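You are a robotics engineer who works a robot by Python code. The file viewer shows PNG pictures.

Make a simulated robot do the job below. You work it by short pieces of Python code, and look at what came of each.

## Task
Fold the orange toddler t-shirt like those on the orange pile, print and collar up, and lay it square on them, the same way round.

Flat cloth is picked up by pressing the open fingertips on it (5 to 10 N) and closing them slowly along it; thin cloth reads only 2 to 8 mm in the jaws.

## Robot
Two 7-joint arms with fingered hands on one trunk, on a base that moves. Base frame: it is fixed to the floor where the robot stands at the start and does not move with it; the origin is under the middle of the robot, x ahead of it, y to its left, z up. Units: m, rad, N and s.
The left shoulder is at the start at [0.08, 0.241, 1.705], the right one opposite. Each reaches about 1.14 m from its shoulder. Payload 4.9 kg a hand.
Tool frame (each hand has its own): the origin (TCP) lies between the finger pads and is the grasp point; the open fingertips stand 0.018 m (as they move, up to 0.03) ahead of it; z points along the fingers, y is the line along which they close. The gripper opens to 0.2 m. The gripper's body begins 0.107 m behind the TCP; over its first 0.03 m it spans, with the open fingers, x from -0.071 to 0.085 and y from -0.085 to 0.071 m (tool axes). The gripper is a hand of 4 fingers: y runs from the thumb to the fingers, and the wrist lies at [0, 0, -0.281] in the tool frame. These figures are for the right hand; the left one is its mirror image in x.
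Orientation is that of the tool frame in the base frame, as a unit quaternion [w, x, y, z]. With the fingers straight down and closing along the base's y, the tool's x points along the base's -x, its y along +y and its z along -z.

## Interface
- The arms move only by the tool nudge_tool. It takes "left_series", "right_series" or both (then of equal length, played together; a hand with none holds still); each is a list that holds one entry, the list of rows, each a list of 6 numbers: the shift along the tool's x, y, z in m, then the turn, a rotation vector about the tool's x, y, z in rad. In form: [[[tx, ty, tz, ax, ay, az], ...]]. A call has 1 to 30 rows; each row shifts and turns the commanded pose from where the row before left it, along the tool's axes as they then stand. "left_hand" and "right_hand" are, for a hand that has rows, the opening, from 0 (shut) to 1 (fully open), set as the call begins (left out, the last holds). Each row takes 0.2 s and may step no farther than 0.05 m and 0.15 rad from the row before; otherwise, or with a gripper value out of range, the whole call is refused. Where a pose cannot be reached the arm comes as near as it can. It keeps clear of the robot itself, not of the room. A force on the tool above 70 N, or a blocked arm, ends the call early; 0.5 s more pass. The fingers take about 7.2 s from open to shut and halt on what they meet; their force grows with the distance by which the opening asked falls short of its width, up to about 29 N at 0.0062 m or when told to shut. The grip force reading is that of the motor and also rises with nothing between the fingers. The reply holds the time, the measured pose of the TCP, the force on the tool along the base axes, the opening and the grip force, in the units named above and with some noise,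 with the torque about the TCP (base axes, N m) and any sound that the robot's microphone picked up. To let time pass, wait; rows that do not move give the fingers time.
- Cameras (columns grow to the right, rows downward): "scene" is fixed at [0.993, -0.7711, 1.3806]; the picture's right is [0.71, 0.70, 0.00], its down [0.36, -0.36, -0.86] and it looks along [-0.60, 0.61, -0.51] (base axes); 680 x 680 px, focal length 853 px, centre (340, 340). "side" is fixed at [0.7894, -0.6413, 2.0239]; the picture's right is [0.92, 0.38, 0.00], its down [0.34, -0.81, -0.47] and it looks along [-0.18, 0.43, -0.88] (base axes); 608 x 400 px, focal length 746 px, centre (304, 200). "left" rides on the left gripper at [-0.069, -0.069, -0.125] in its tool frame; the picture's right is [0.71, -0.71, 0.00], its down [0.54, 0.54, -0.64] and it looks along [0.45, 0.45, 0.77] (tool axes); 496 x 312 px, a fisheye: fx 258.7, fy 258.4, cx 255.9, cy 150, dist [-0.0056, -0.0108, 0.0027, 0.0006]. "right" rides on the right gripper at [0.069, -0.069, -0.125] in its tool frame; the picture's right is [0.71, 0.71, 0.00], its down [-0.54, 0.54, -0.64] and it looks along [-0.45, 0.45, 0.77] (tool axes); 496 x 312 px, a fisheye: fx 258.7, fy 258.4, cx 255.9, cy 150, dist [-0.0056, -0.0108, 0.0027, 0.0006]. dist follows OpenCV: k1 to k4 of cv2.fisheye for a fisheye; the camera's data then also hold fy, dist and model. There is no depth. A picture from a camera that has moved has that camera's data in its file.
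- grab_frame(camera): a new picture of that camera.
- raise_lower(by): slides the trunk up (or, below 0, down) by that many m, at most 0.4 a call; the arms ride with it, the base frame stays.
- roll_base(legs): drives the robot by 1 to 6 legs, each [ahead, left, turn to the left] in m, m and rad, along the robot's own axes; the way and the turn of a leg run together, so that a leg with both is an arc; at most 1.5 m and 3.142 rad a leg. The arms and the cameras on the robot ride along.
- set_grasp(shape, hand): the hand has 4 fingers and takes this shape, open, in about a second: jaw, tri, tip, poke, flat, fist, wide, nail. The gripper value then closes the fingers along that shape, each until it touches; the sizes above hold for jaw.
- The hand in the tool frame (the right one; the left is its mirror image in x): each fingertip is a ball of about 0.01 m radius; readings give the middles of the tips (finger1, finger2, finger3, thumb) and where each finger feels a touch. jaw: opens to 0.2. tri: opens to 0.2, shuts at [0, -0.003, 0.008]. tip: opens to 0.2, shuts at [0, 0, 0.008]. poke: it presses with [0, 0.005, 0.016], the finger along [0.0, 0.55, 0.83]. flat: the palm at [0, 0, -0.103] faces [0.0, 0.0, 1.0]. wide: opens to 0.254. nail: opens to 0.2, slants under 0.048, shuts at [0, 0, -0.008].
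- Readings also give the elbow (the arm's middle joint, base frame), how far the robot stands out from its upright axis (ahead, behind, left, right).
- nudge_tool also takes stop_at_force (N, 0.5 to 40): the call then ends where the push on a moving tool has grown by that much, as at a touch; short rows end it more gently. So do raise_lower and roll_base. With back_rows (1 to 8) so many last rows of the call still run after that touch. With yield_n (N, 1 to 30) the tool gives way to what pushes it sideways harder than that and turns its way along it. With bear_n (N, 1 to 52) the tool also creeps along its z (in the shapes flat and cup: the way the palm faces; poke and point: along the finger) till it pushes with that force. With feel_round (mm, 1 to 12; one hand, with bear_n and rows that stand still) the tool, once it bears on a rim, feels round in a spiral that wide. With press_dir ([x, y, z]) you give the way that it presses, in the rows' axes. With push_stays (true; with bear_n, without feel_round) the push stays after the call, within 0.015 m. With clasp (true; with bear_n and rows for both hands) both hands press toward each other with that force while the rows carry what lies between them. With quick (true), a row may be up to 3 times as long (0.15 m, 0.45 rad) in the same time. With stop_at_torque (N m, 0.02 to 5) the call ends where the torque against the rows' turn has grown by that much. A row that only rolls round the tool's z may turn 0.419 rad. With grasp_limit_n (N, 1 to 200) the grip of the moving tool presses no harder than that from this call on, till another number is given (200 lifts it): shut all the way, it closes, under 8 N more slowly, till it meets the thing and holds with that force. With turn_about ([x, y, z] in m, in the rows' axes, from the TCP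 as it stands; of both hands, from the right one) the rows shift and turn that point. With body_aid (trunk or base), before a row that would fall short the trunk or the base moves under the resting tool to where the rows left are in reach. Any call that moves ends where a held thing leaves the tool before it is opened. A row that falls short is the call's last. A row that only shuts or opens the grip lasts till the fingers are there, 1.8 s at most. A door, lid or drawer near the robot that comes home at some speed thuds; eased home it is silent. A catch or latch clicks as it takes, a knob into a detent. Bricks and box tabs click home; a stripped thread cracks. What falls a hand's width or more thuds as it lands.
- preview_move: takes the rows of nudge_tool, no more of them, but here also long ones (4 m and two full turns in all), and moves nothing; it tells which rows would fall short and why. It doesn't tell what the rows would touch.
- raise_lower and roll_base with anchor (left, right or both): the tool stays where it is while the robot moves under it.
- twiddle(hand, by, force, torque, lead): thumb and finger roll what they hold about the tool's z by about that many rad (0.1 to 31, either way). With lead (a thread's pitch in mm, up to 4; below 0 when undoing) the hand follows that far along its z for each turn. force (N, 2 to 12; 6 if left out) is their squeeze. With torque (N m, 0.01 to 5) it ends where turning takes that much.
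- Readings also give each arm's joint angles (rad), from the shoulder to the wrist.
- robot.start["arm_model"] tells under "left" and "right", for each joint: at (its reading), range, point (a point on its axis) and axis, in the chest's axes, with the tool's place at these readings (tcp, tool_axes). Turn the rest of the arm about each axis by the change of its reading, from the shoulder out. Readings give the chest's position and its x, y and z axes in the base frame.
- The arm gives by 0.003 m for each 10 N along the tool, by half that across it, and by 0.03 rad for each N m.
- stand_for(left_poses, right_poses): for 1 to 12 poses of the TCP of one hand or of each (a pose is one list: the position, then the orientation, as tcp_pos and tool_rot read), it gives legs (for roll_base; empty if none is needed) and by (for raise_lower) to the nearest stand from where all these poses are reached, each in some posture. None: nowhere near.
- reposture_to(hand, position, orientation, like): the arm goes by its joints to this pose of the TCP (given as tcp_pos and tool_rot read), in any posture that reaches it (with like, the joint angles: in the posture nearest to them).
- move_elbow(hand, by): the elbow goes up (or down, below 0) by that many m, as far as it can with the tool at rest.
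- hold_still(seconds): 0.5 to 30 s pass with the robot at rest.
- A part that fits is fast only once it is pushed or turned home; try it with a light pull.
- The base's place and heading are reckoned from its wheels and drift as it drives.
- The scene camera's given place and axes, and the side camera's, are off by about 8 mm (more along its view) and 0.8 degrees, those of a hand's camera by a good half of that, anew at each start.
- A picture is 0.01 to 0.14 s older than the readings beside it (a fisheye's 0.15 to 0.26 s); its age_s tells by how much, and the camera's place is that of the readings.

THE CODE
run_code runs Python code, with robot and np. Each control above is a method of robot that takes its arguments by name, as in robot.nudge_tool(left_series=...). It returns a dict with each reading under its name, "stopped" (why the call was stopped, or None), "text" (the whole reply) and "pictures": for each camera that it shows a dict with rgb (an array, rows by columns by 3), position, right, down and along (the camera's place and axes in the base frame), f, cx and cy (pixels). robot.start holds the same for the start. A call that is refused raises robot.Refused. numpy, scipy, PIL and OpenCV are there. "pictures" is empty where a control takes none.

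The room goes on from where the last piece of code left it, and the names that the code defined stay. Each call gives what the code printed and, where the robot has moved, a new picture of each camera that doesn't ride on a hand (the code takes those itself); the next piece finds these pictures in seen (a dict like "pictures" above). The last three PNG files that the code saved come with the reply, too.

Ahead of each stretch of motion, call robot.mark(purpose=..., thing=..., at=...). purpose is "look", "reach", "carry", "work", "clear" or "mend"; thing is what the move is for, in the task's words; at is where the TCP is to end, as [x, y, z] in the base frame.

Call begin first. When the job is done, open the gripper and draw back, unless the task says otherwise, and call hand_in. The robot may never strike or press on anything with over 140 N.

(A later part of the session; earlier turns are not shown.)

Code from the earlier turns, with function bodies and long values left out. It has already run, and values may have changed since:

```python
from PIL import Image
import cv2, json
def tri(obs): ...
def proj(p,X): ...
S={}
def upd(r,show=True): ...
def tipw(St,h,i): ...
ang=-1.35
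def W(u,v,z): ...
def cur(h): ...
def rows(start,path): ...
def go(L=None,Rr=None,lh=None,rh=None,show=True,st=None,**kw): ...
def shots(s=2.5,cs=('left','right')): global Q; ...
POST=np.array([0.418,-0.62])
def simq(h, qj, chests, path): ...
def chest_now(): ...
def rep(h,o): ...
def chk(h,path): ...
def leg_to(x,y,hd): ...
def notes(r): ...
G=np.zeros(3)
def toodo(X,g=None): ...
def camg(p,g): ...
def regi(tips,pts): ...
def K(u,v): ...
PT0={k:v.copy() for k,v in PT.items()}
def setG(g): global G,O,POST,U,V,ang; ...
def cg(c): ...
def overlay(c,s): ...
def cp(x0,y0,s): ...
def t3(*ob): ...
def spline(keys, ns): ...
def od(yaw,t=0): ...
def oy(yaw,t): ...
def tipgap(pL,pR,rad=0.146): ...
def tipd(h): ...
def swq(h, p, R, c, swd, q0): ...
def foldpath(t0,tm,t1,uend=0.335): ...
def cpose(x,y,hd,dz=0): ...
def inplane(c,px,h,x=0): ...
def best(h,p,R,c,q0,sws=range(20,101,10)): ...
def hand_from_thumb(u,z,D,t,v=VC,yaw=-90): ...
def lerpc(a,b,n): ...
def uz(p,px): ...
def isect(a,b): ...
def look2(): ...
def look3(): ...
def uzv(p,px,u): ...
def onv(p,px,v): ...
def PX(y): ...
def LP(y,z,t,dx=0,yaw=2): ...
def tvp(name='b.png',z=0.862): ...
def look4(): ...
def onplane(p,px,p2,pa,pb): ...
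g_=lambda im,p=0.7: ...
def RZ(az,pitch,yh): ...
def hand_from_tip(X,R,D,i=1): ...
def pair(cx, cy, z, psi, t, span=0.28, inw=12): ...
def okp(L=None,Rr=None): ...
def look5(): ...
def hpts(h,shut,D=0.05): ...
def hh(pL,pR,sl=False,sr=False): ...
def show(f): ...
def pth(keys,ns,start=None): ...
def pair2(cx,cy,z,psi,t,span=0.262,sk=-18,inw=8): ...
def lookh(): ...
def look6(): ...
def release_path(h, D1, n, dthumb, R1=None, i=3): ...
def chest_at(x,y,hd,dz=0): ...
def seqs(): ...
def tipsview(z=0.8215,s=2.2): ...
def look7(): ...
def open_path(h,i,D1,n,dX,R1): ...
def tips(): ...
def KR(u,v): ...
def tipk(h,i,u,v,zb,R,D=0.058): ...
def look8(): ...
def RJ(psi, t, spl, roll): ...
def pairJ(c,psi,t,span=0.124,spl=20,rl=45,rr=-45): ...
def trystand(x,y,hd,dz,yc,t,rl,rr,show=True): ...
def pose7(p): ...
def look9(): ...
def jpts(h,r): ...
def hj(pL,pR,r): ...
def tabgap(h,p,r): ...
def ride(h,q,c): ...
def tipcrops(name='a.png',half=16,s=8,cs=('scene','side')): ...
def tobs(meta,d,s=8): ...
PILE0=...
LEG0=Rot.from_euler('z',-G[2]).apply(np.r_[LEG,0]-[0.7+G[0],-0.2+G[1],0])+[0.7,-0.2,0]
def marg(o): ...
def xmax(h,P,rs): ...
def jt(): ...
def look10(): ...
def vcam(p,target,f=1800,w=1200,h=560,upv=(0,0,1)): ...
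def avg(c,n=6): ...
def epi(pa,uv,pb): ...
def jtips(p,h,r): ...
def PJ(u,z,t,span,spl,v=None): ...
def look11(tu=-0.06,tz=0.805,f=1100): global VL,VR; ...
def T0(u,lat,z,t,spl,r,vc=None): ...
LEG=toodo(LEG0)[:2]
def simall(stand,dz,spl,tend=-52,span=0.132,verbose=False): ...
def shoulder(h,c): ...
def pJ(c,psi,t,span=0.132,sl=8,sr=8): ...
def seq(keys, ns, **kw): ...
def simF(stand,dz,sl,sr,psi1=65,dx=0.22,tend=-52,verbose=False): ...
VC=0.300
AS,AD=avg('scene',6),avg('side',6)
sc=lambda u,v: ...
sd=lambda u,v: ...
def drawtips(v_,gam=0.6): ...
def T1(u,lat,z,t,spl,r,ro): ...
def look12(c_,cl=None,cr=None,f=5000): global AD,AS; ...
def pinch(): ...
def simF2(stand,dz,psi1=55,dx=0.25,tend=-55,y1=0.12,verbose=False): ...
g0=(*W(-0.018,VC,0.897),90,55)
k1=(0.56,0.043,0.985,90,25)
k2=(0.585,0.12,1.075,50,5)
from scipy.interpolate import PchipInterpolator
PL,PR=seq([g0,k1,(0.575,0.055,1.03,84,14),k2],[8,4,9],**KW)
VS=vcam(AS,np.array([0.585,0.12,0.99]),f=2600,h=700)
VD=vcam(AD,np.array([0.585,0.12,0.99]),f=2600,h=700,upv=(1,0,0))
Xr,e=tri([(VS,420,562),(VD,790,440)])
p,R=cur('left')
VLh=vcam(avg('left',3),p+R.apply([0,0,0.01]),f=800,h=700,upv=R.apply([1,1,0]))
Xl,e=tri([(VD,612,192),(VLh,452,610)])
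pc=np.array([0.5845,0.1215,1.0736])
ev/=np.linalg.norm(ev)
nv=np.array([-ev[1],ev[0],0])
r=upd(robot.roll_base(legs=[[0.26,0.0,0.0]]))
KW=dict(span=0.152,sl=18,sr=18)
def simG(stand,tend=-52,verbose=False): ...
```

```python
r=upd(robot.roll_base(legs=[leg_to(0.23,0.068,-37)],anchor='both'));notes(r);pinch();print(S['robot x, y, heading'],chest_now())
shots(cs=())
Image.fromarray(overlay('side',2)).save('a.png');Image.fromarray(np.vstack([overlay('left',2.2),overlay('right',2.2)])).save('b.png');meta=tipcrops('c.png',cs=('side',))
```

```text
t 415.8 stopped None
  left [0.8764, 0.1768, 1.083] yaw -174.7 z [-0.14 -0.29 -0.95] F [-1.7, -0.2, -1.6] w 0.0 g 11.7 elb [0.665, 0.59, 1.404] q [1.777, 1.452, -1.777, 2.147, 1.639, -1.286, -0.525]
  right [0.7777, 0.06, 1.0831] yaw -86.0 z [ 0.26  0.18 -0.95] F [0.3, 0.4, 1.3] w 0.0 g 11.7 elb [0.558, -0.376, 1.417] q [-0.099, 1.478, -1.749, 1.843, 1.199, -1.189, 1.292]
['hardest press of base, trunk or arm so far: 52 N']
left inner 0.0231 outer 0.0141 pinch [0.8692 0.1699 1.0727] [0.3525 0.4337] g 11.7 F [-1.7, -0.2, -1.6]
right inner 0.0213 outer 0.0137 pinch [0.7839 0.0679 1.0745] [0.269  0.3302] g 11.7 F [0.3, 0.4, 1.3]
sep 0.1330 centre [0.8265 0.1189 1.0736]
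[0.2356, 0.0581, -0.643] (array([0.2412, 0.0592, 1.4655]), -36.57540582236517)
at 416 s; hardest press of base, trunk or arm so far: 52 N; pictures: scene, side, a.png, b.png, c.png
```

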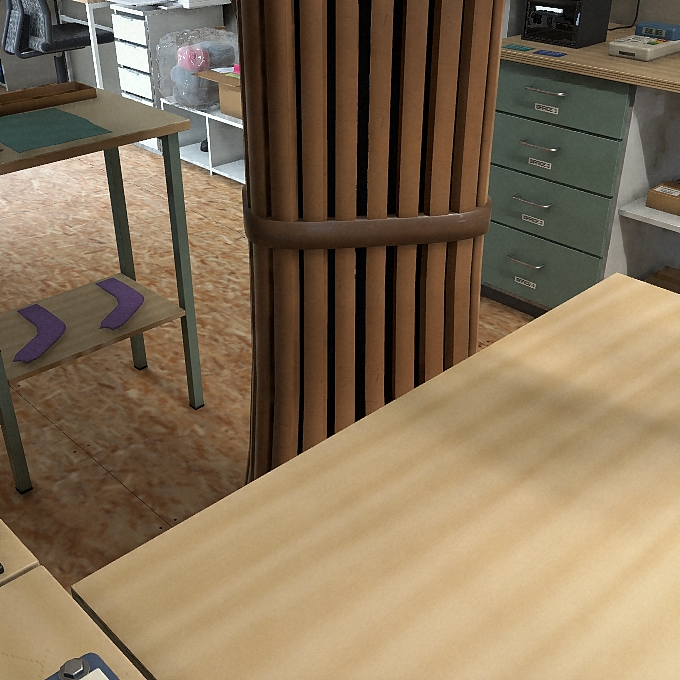

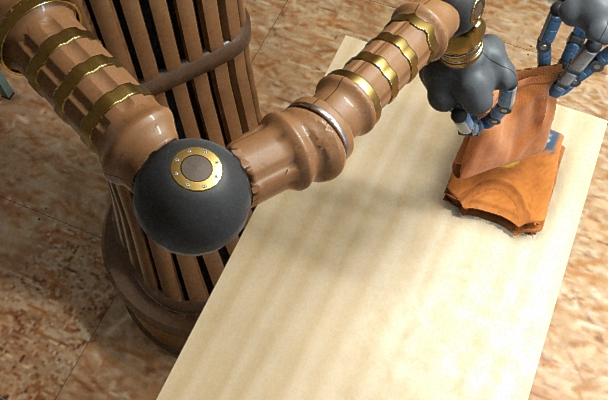

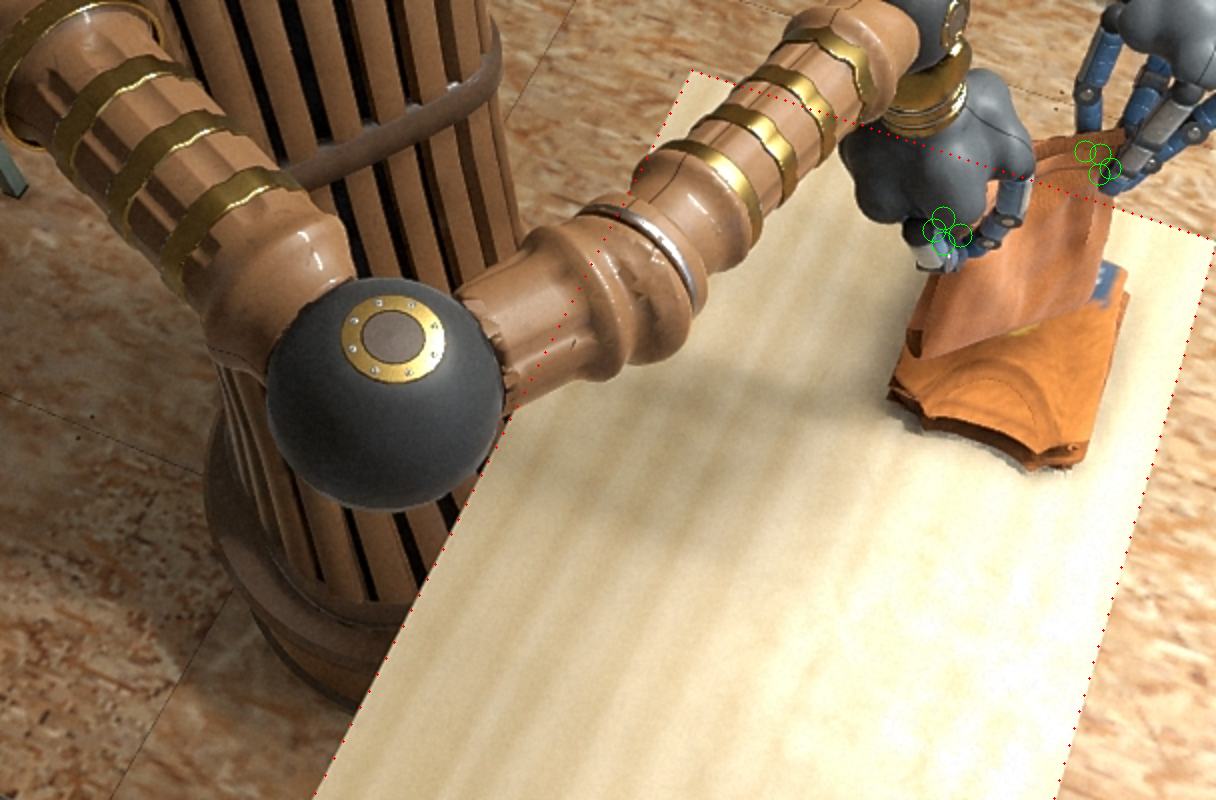

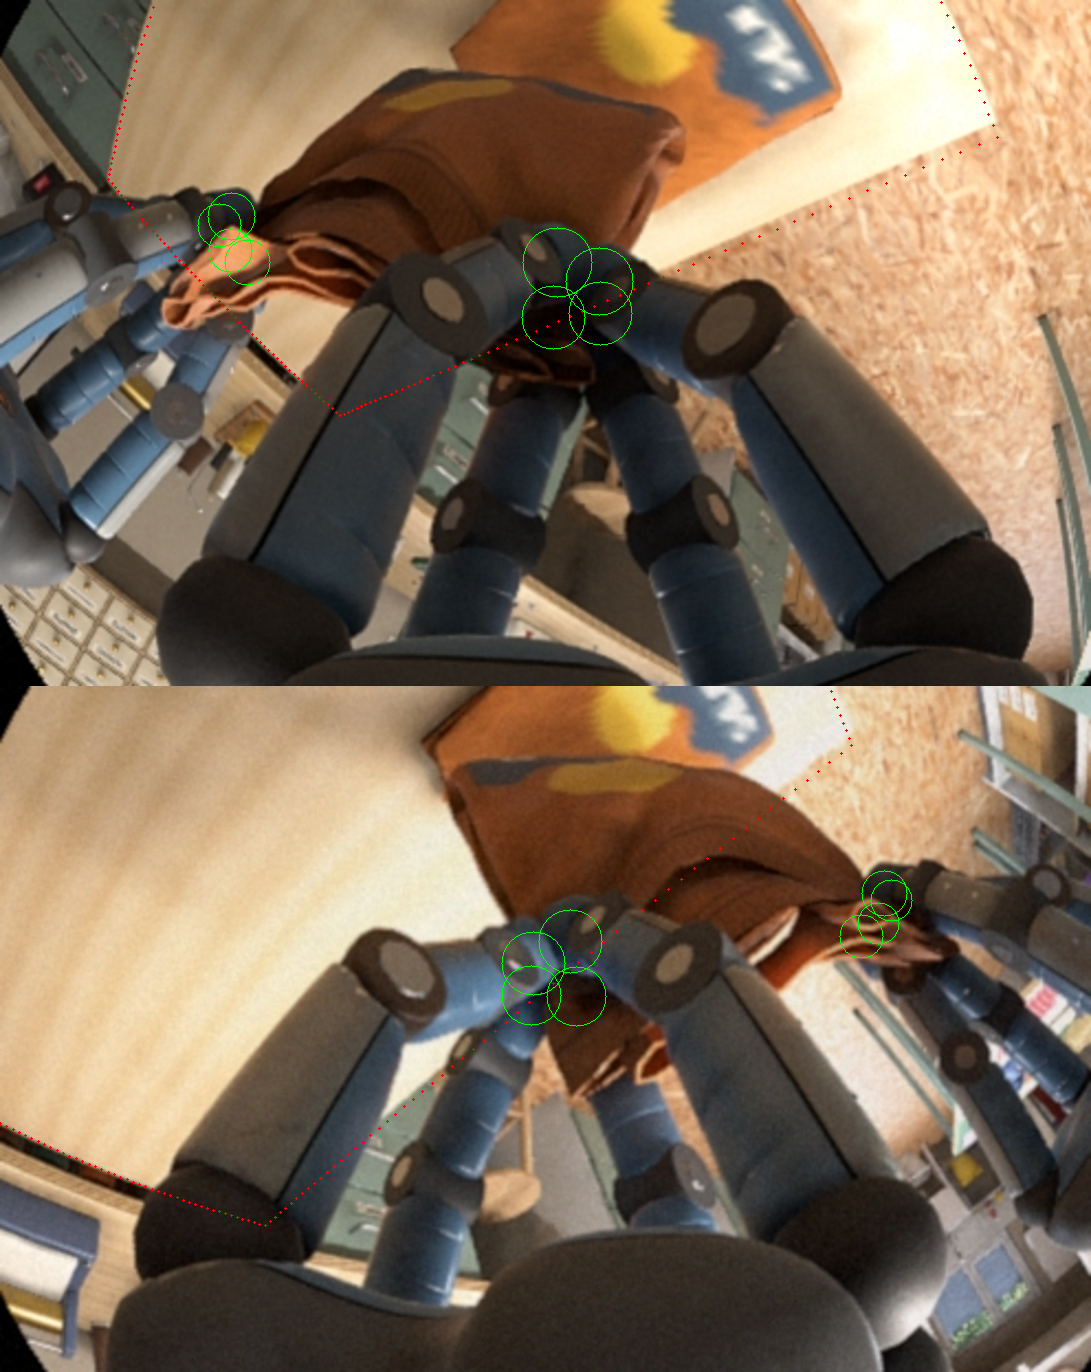

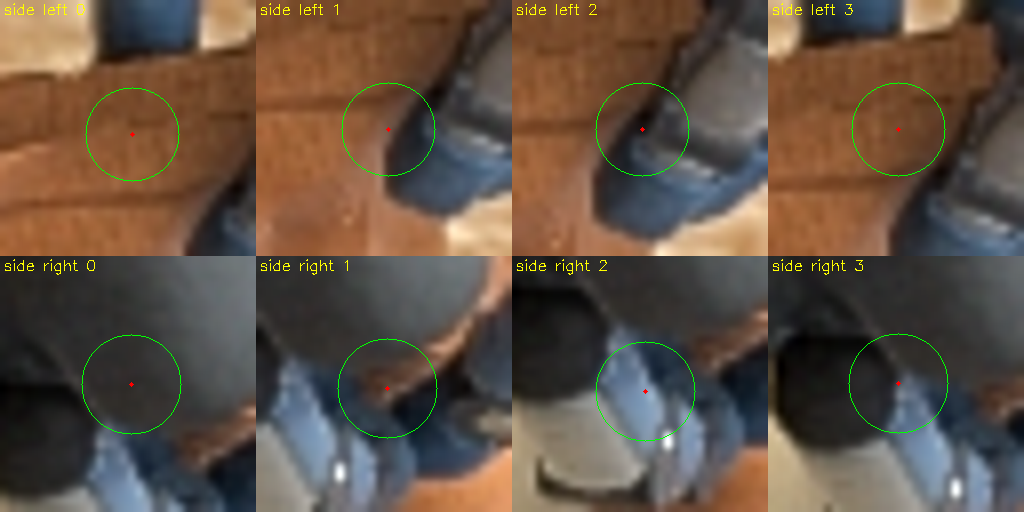

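```python
d={('side','left',1):(176,172),('side','right',1):(184,176)}
Gold=G.copy()
g=regi(tobs(meta,d),[('left',PT0['tFL'],K(993,122)),('left',PILE0['Ff'],K(838,96)),('right',PILE0['Ff'],K(772,722))])
print(Gold,g,'shift at pile',toodo([0.85,0.15,0],g)-toodo([0.85,0.15,0],Gold))
setG(g);shots(cs=());meta=tipcrops('c.png',cs=('side',))
def ov2(c,s):
    im=overlay(c,s)
    for k_,v in PILE0.items():
        uv=(proj(Q[c],toodo(v))[0]+.5)*s-.5
        if np.abs(uv).max()<5000: cv2.circle(im,(int(uv[0]),int(uv[1])),4,(255,0,255),1)
    return im
Image.fromarray(np.vstack([ov2('left',2.2),ov2('right',2.2)])).save('b.png');Image.fromarray(ov2('side',4)[100:1000,1500:]).save('a.png')
```

```text
[-0.002  -0.003  -0.0013] [ 1.3 -1.   0.5 -0.3  1.3  0.   0.3 -0.5  0.9  8.7]
[ 0.01251869 -0.00862064  0.00599723] [-0.00202176 -0.00296177 -0.00132048] shift at pile [-0.01197669  0.00456721  0.        ]
at 417 s; hardest press of base, trunk or arm so far: 52 N; pictures: c.png, b.png, a.png
```

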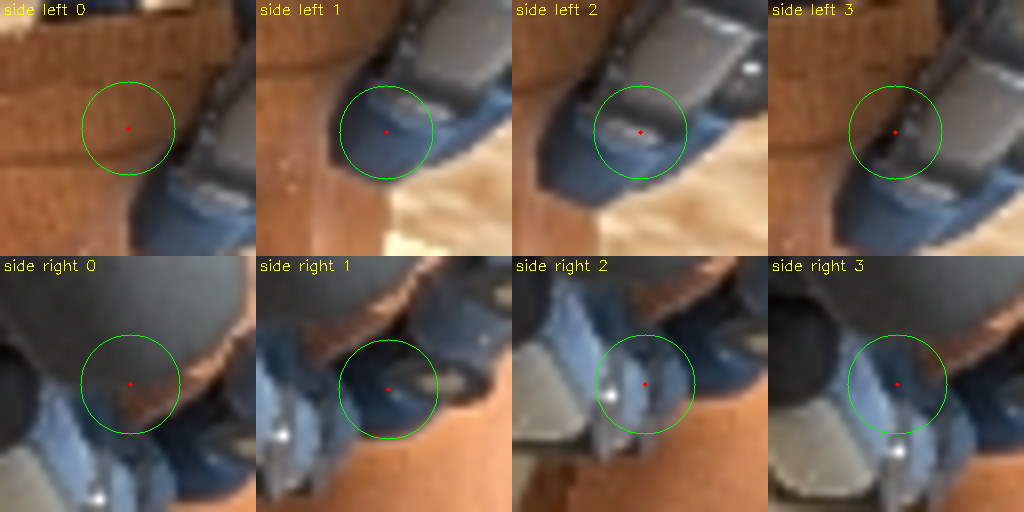

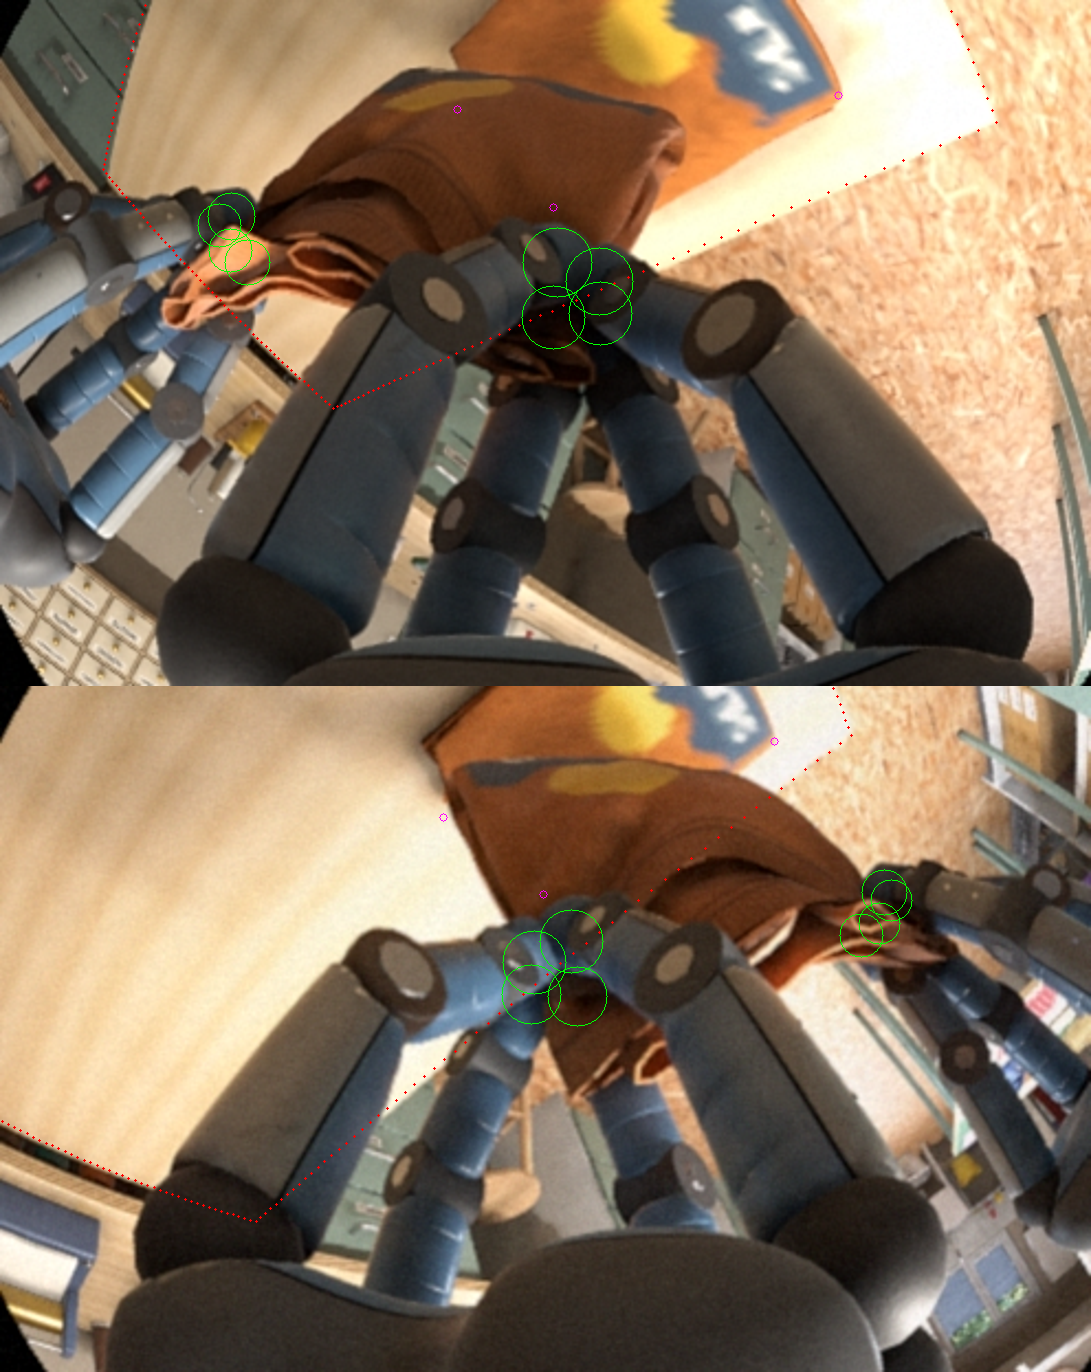

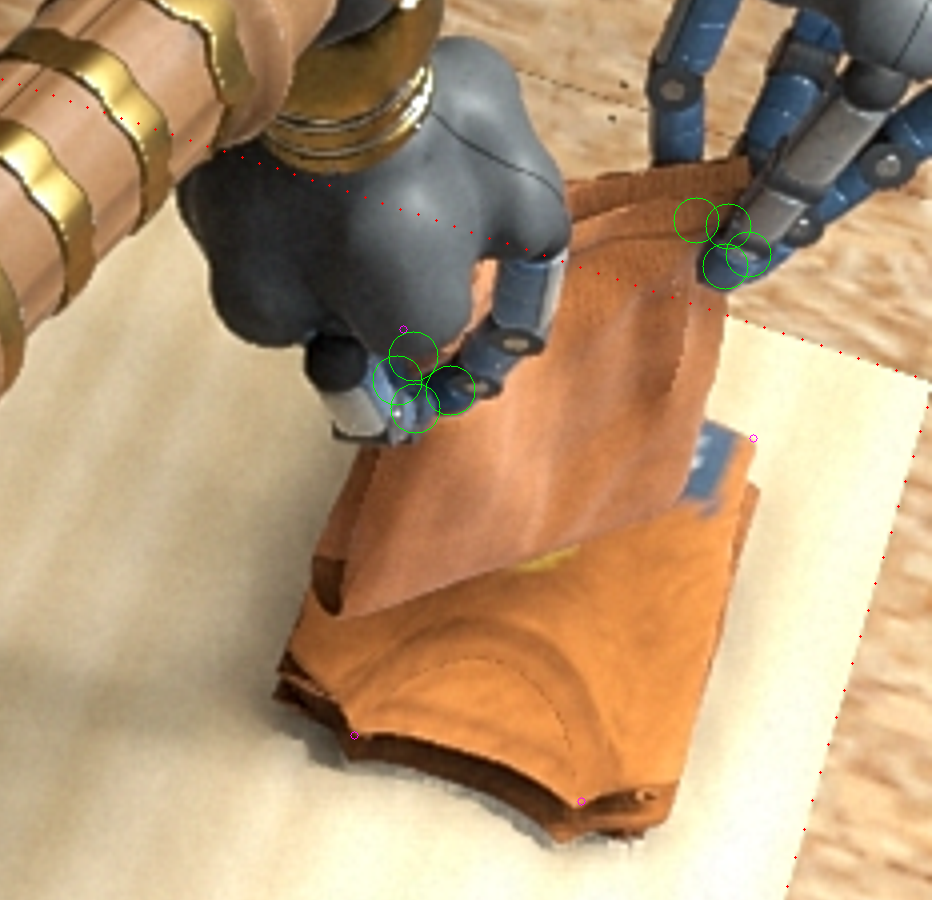

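```python
PL_={k:toodo(v) for k,v in PILE0.items()};LEG=toodo(LEG0)[:2];print({k:v.round(4).tolist() for k,v in PL_.items()},'ang',ang)
FE=(PL_['Fn']+PL_['Ff'])/2;CE=(PL_['Cn']+PL_['Cf'])/2
yf=np.degrees(np.arctan2(*(PL_['Ff']-PL_['Fn'])[[1,0]]));ya=np.degrees(np.arctan2(-(FE-CE)[0],(FE-CE)[1]));print('fold yaw',yf,'axis yaw',ya,FE,CE)
def curkey():
    a=cur('left');b=cur('right');A=a[0]+a[1].apply([0,0,0.008]);B=b[0]+b[1].apply([0,0,0.008]);d=A-B
    return (A+B)/2,np.degrees(np.arctan2(d[1],d[0]))-ang,np.linalg.norm(d)
c_,ps_,sp_=curkey();print(c_,ps_,sp_)
PSI=0.5-ang
k0=(*c_,ps_,5);k1=(FE[0]+0.001,FE[1]+0.008,1.045,PSI,0)
n=16;ss=np.array([0.5*t+0.5*(3*t*t-2*t**3) for t in np.arange(1,n+1)/n]);PP=[]
for s in ss:
    v=np.array(k0)*(1-s)+np.array(k1)*s;PP.append(pJ(v[:3],v[3],v[4],span=sp_*(1-s)+0.152*s,sl=18,sr=18))
PL=[p[0] for p in PP];PR=[p[1] for p in PP]
print(np.abs(np.array(rows(cur('left'),PL))).max(0).round(3));chk('left',PL);chk('right',PR);okp(L=PL,Rr=PR)
r=go(L=PL,Rr=PR);notes(r);pinch()
def look13():
    shots(cs=());Image.fromarray(np.vstack([ov2('left',2.4),ov2('right',2.4)])).save('b.png');Image.fromarray(ov2('side',5)[0:1300,2000:]).save('a.png')
look13()
```

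```text
{'Fn': [0.7652, 0.249, 0.857], 'Ff': [0.9331, 0.2494, 0.857], 'Cn': [0.8048, 0.0299, 0.857], 'Cf': [0.9059, 0.0349, 0.857]} ang -1.4256581727121802
fold yaw 0.1252575473196065 axis yaw 1.638969729550343 [0.84915661 0.24917474 0.857     ] [0.85535847 0.03242659 0.857     ]
[0.82753604 0.11793427 1.07547439] 51.229436457414096 0.14795550015624984
[0.004 0.008 0.001 0.017 0.021 0.062]
left end q [ 1.59  1.5  -1.84  1.83  1.67 -1.53 -1.47] elbow [0.737 0.55  1.42 ] post 1.014 min y 0.550 min z 1.401 |j6| 1.53 j4 1.83..2.14 j1 1.59..1.76 j3 1.84 j7 1.47 err 0.000
right end q [-0.61  1.36 -1.65  1.46  1.05 -1.44  2.27] elbow [ 0.597 -0.147  1.37 ] post 0.288 min y -0.373 min z 1.370 |j6| 1.44 j4 1.46..1.84 j1 -0.61..-0.09 j3 1.75 j7 2.27 err 0.000
t 420.9 stopped None
  left [0.9279, 0.2574, 1.0533] yaw 137.2 z [-0.31 -0.   -0.95] F [-2.3, -0.6, 0.6] w 0.0 g 12.2 elb [0.729, 0.547, 1.421] q [1.602, 1.496, -1.824, 1.847, 1.669, -1.543, -1.464]
  right [0.7714, 0.2569, 1.0525] yaw -136.1 z [ 0.32  0.   -0.95] F [-0.1, -1.0, 0.0] w 0.0 g 12.2 elb [0.593, -0.15, 1.37] q [-0.62, 1.363, -1.648, 1.466, 1.047, -1.44, 2.279]
['hardest press of base, trunk or arm so far: 52 N']
left inner 0.0220 outer 0.0141 pinch [0.9178 0.2596 1.0438] [0.4108 0.5203] g 12.2 F [-2.3, -0.6, 0.6]
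right inner 0.0211 outer 0.0138 pinch [0.7819 0.2583 1.044 ] [0.2749 0.5157] g 12.2 F [-0.1, -1.0, 0.0]
sep 0.1359 centre [0.8498 0.2589 1.0439]
at 421 s; hardest press of base, trunk or arm so far: 52 N; pictures: scene, side, b.png, a.png
```

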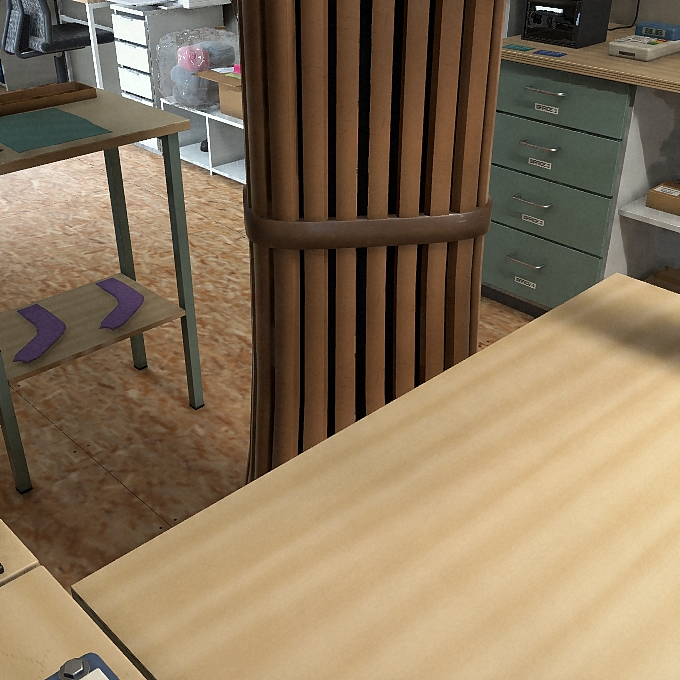

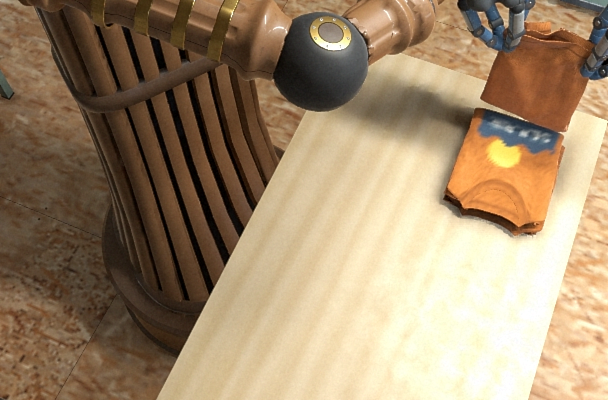

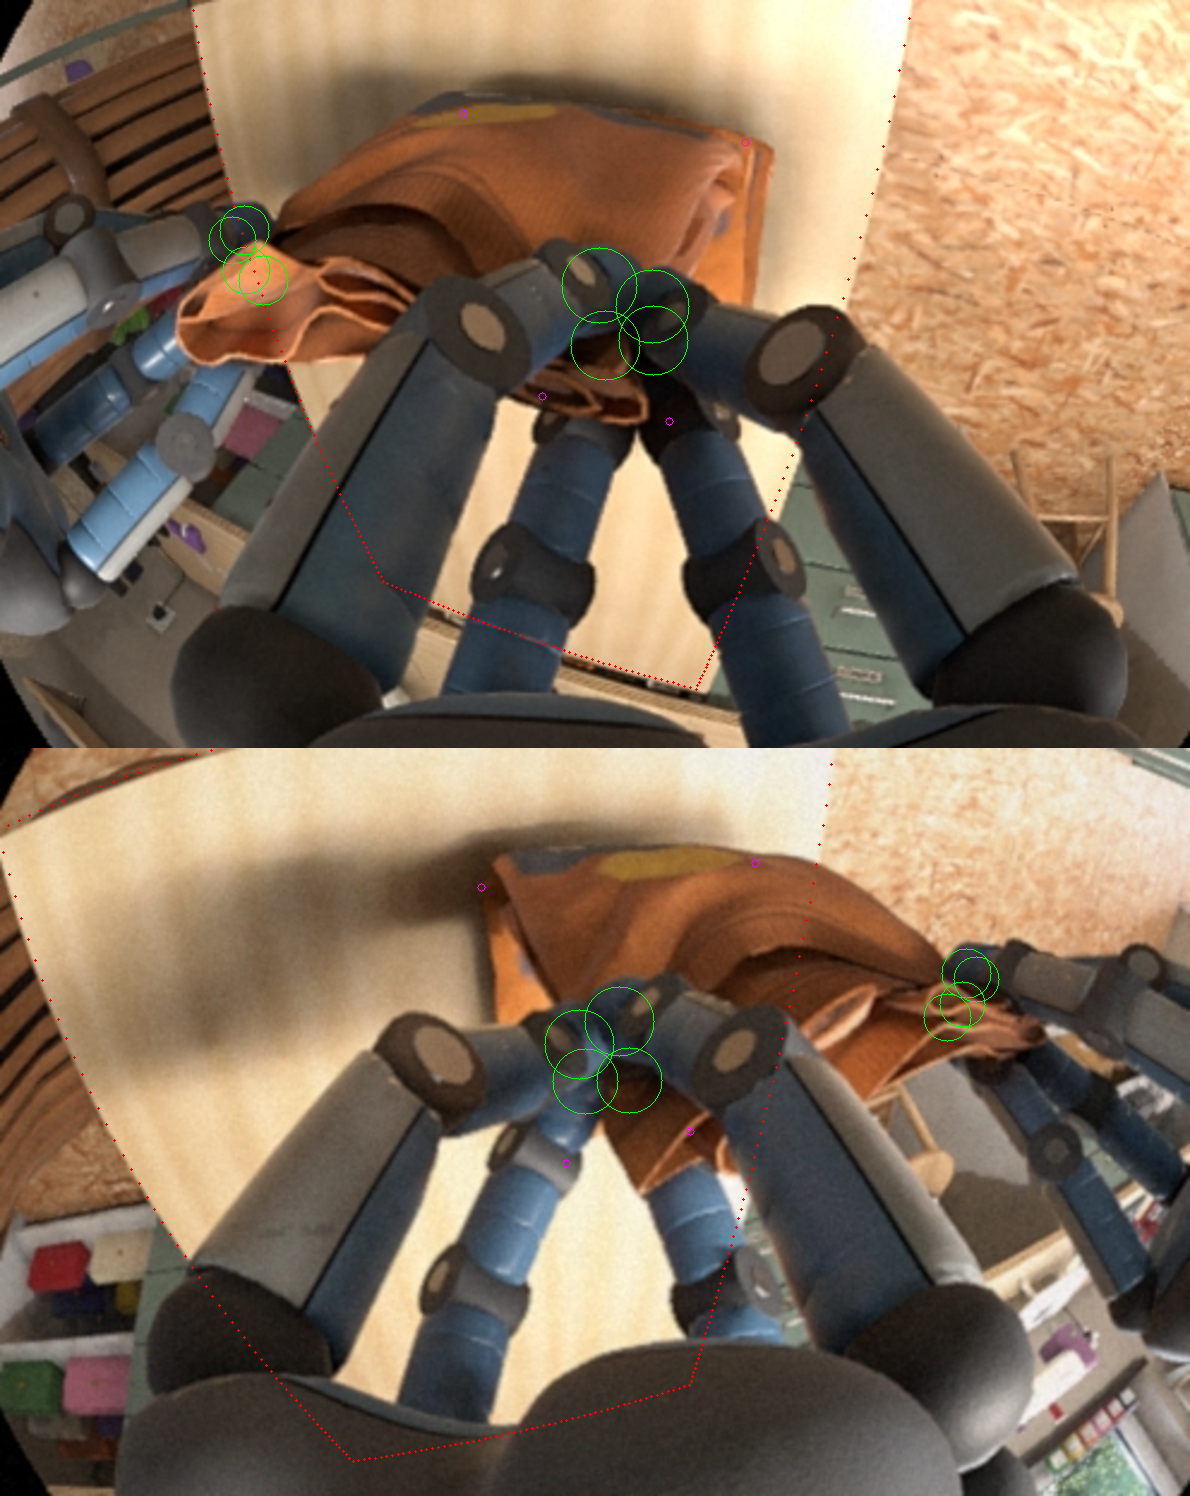

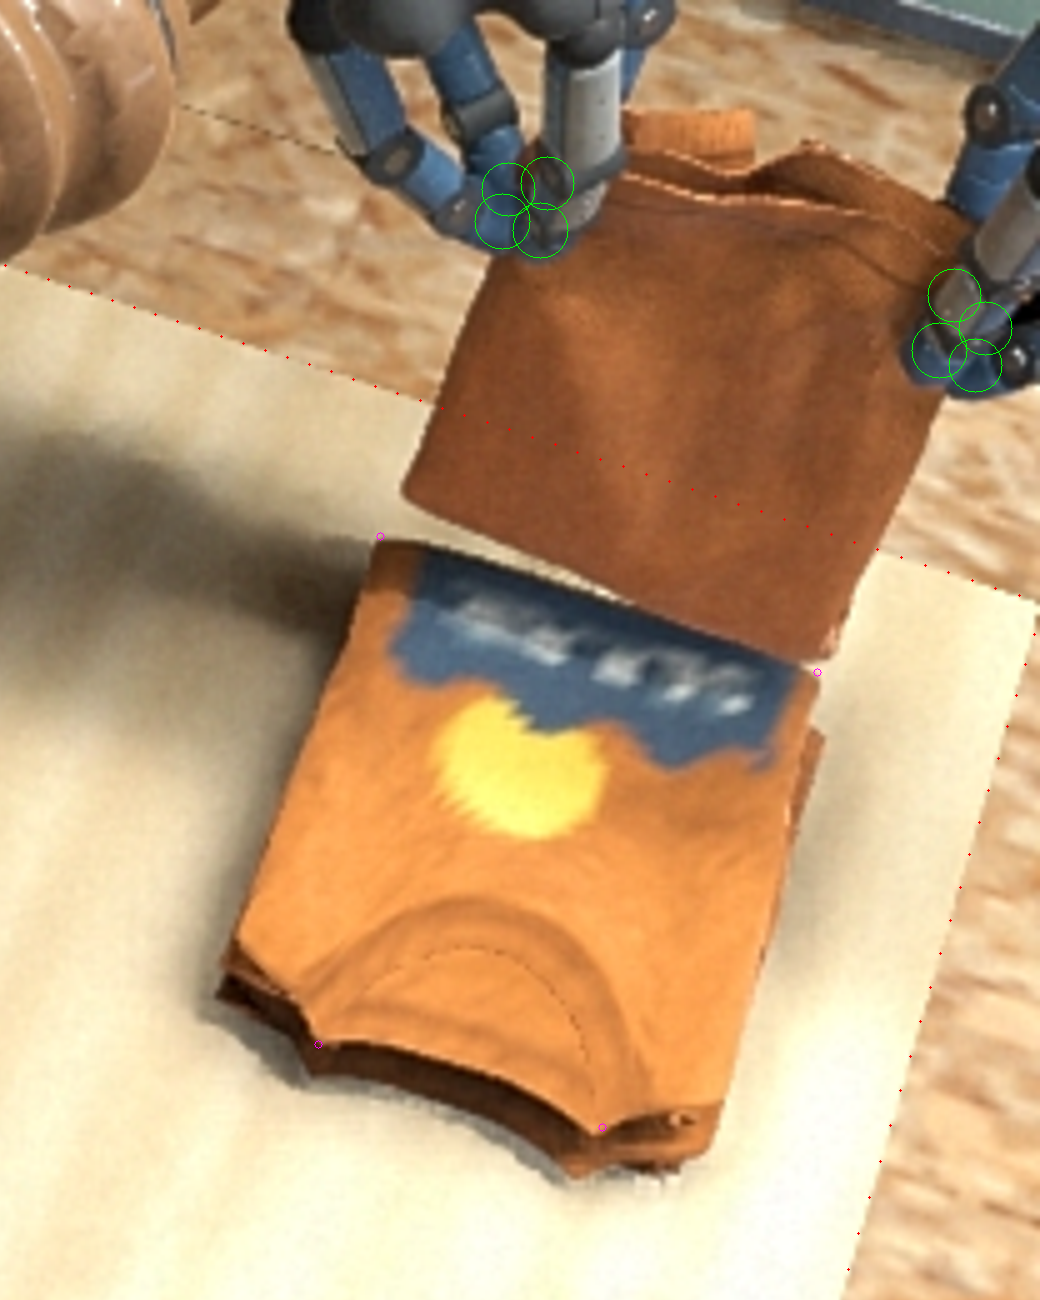

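```python
AD=avg('side');ALh=avg('left');ARh=avg('right')
cN=np.array([0.767,0.255,0.87]);cF=np.array([0.932,0.255,0.87])
v1=vcam(ARh,cN,f=2200,w=600,h=500,upv=(0,1,0));v2=vcam(ALh,cF,f=2200,w=600,h=500,upv=(0,1,0))
v3=vcam(AD,cN,f=9000,w=600,h=500,upv=(0,1,0));v4=vcam(AD,cF,f=9000,w=600,h=500,upv=(0,1,0))
def marks(v_,gam=0.65):
    im=np.array(g_(v_['rgb'],gam))
    for k_ in('Fn','Ff'):
        uv=proj(v_,PL_[k_])[0]
        if np.abs(uv).max()<5000: cv2.circle(im,(int(uv[0]),int(uv[1])),5,(255,0,255),1)
    return im
Image.fromarray(np.vstack([np.hstack([marks(v1),marks(v2)]),np.hstack([marks(v3),marks(v4)])])).save('a.png')
```

```text
at 421 s; hardest press of base, trunk or arm so far: 52 N; pictures: a.png
```

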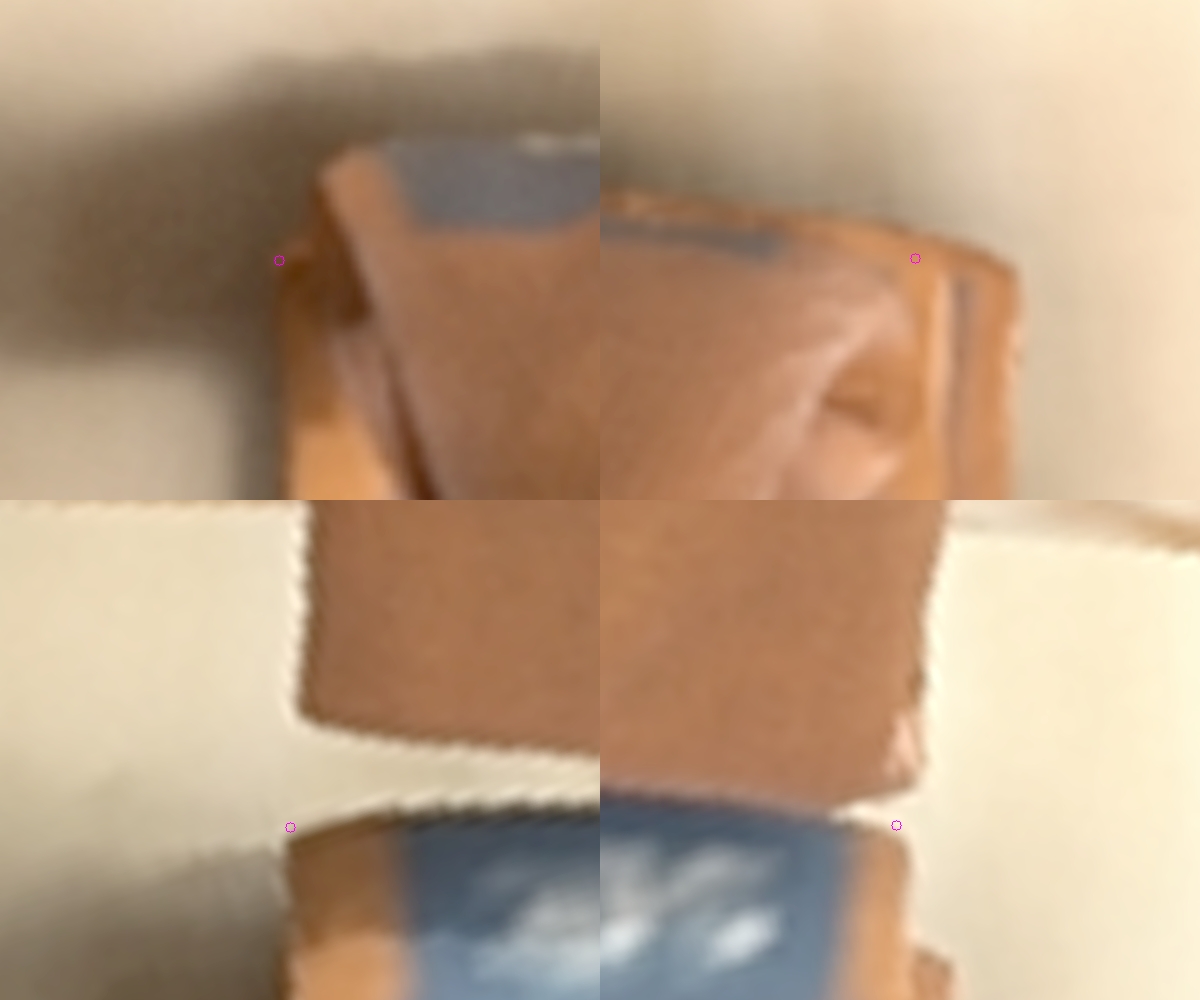

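```python
Cn_,e1=tri([(v1,333,255),(v3,301,160)]);Cf_,e2=tri([(v2,300,375),(v4,322,228)]);print(Cn_,e1,Cf_,e2)
print('pile corners',tri([(v1,283,258),(v3,287,345)]),tri([(v2,340,272),(v4,305,345)]))
c_,ps_,sp_=curkey();print(c_,ps_+ang,sp_)
for nm,X,Pn in(('near',Cn_,(tipw(S,'right',0)+tipw(S,'right',1))/2),('far',Cf_,(tipw(S,'left',0)+tipw(S,'left',1))/2)): print(nm,(X-Pn).round(4))
```

```text
[0.7686 0.2599 0.8877] [0.0012, 0.0012] [0.9335 0.2438 0.8905] [0.0006, 0.0006]
pile corners (array([0.7654, 0.2482, 0.8536]), [0.0007, 0.0007]) (array([0.9357, 0.2468, 0.8551]), [0.001, 0.001])
[0.8496711  0.25715614 1.04530087] 0.17283773917888712 0.1515018584399545
near [-0.0133  0.0016 -0.1563]
far [ 0.0157 -0.0158 -0.1533]
at 421 s; hardest press of base, trunk or arm so far: 52 N; pictures: none, as the robot has not moved
```

```python
PN={h:(np.array(S[h+'_fingertips'][0])+np.array(S[h+'_fingertips'][1]))/2 for h in('left','right')};print(PN)
def pP(c,psi,t,sep=0.136,sl=18,sr=18,ro=0):
    e=np.array([np.cos(np.radians(psi)),np.sin(np.radians(psi)),0]);c=np.array(c,float)
    RL_,RR_=RJ(psi-ang,t,-sl,45+ro),RJ(psi-ang,t,sr,-45-ro)
    return (c+e*sep/2-RL_.apply(PN['left']),RL_),(c-e*sep/2-RR_.apply(PN['right']),RR_)
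KL=[(0.8498,0.2589,1.0439,0.5,0),(0.8495,0.262,1.018,5.3,0),(0.850,0.217,1.008,4.8,-8),(0.851,0.176,0.9905,3.8,-18),(0.852,0.143,0.966,2.8,-28),(0.853,0.116,0.9385,2.1,-38),(0.8535,0.0987,0.913,1.7,-46),(0.854,0.0855,0.882,1.5,-52)]
NS=[6,5,4,4,4,4,5];ts=np.r_[0,np.cumsum(NS)];fL=PchipInterpolator(ts,np.array(KL))
PP=[pP(v[:3],v[3],v[4]) for v in fL(np.arange(1,ts[-1]+1))];PLa=[p[0] for p in PP];PRa=[p[1] for p in PP]
chk('left',PLa);chk('right',PRa);n1=int(ts[4])
okp(L=PLa[:n1],Rr=PRa[:n1])
r=go(L=PLa[:n1],Rr=PRa[:n1]);notes(r);pinch();look13()
```

```text
{'left': array([-0.0063 ,  0.0031 ,  0.01215]), 'right': array([0.00605, 0.00425, 0.01135])}
left end q [ 0.6   1.23 -2.13  1.03  1.56 -1.88 -1.  ] elbow [0.86  0.161 1.297] post 0.784 min y 0.161 min z 1.297 |j6| 1.88 j4 1.03..1.84 j1 0.60..1.61 j3 2.13 j7 1.46 err 0.000
right end q [ 0.24  0.88 -1.85  1.53  1.52 -0.5   1.32] elbow [ 0.408 -0.41   1.175] post 0.209 min y -0.414 min z 1.175 |j6| 1.44 j4 1.47..1.74 j1 -0.61..0.24 j3 1.85 j7 2.28 err 0.000
t 425.7 stopped None
  left [0.9295, 0.1401, 0.9731] yaw 139.5 z [-0.32  0.43 -0.84] F [-0.9, 0.0, -1.9] w 0.0 g 12.1 elb [0.855, 0.362, 1.388] q [1.087, 1.433, -2.002, 1.625, 1.562, -1.696, -1.019]
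  right [0.7745, 0.1331, 0.9734] yaw -134.4 z [ 0.28  0.46 -0.84] F [0.1, 0.9, 0.5] w 0.0 g 12.0 elb [0.509, -0.366, 1.259] q [-0.058, 1.105, -1.731, 1.735, 0.951, -0.942, 2.07]
['hardest press of base, trunk or arm so far: 52 N']
left inner 0.0223 outer 0.0141 pinch [0.9196 0.1462 0.9652] [0.4154 0.407 ] g 12.1 F [-0.9, 0.0, -1.9]
right inner 0.0217 outer 0.0138 pinch [0.7844 0.1384 0.9663] [0.2805 0.3959] g 12.0 F [0.1, 0.9, 0.5]
sep 0.1354 centre [0.852  0.1423 0.9658]
at 426 s; hardest press of base, trunk or arm so far: 52 N; pictures: scene, side, b.png, a.png
```

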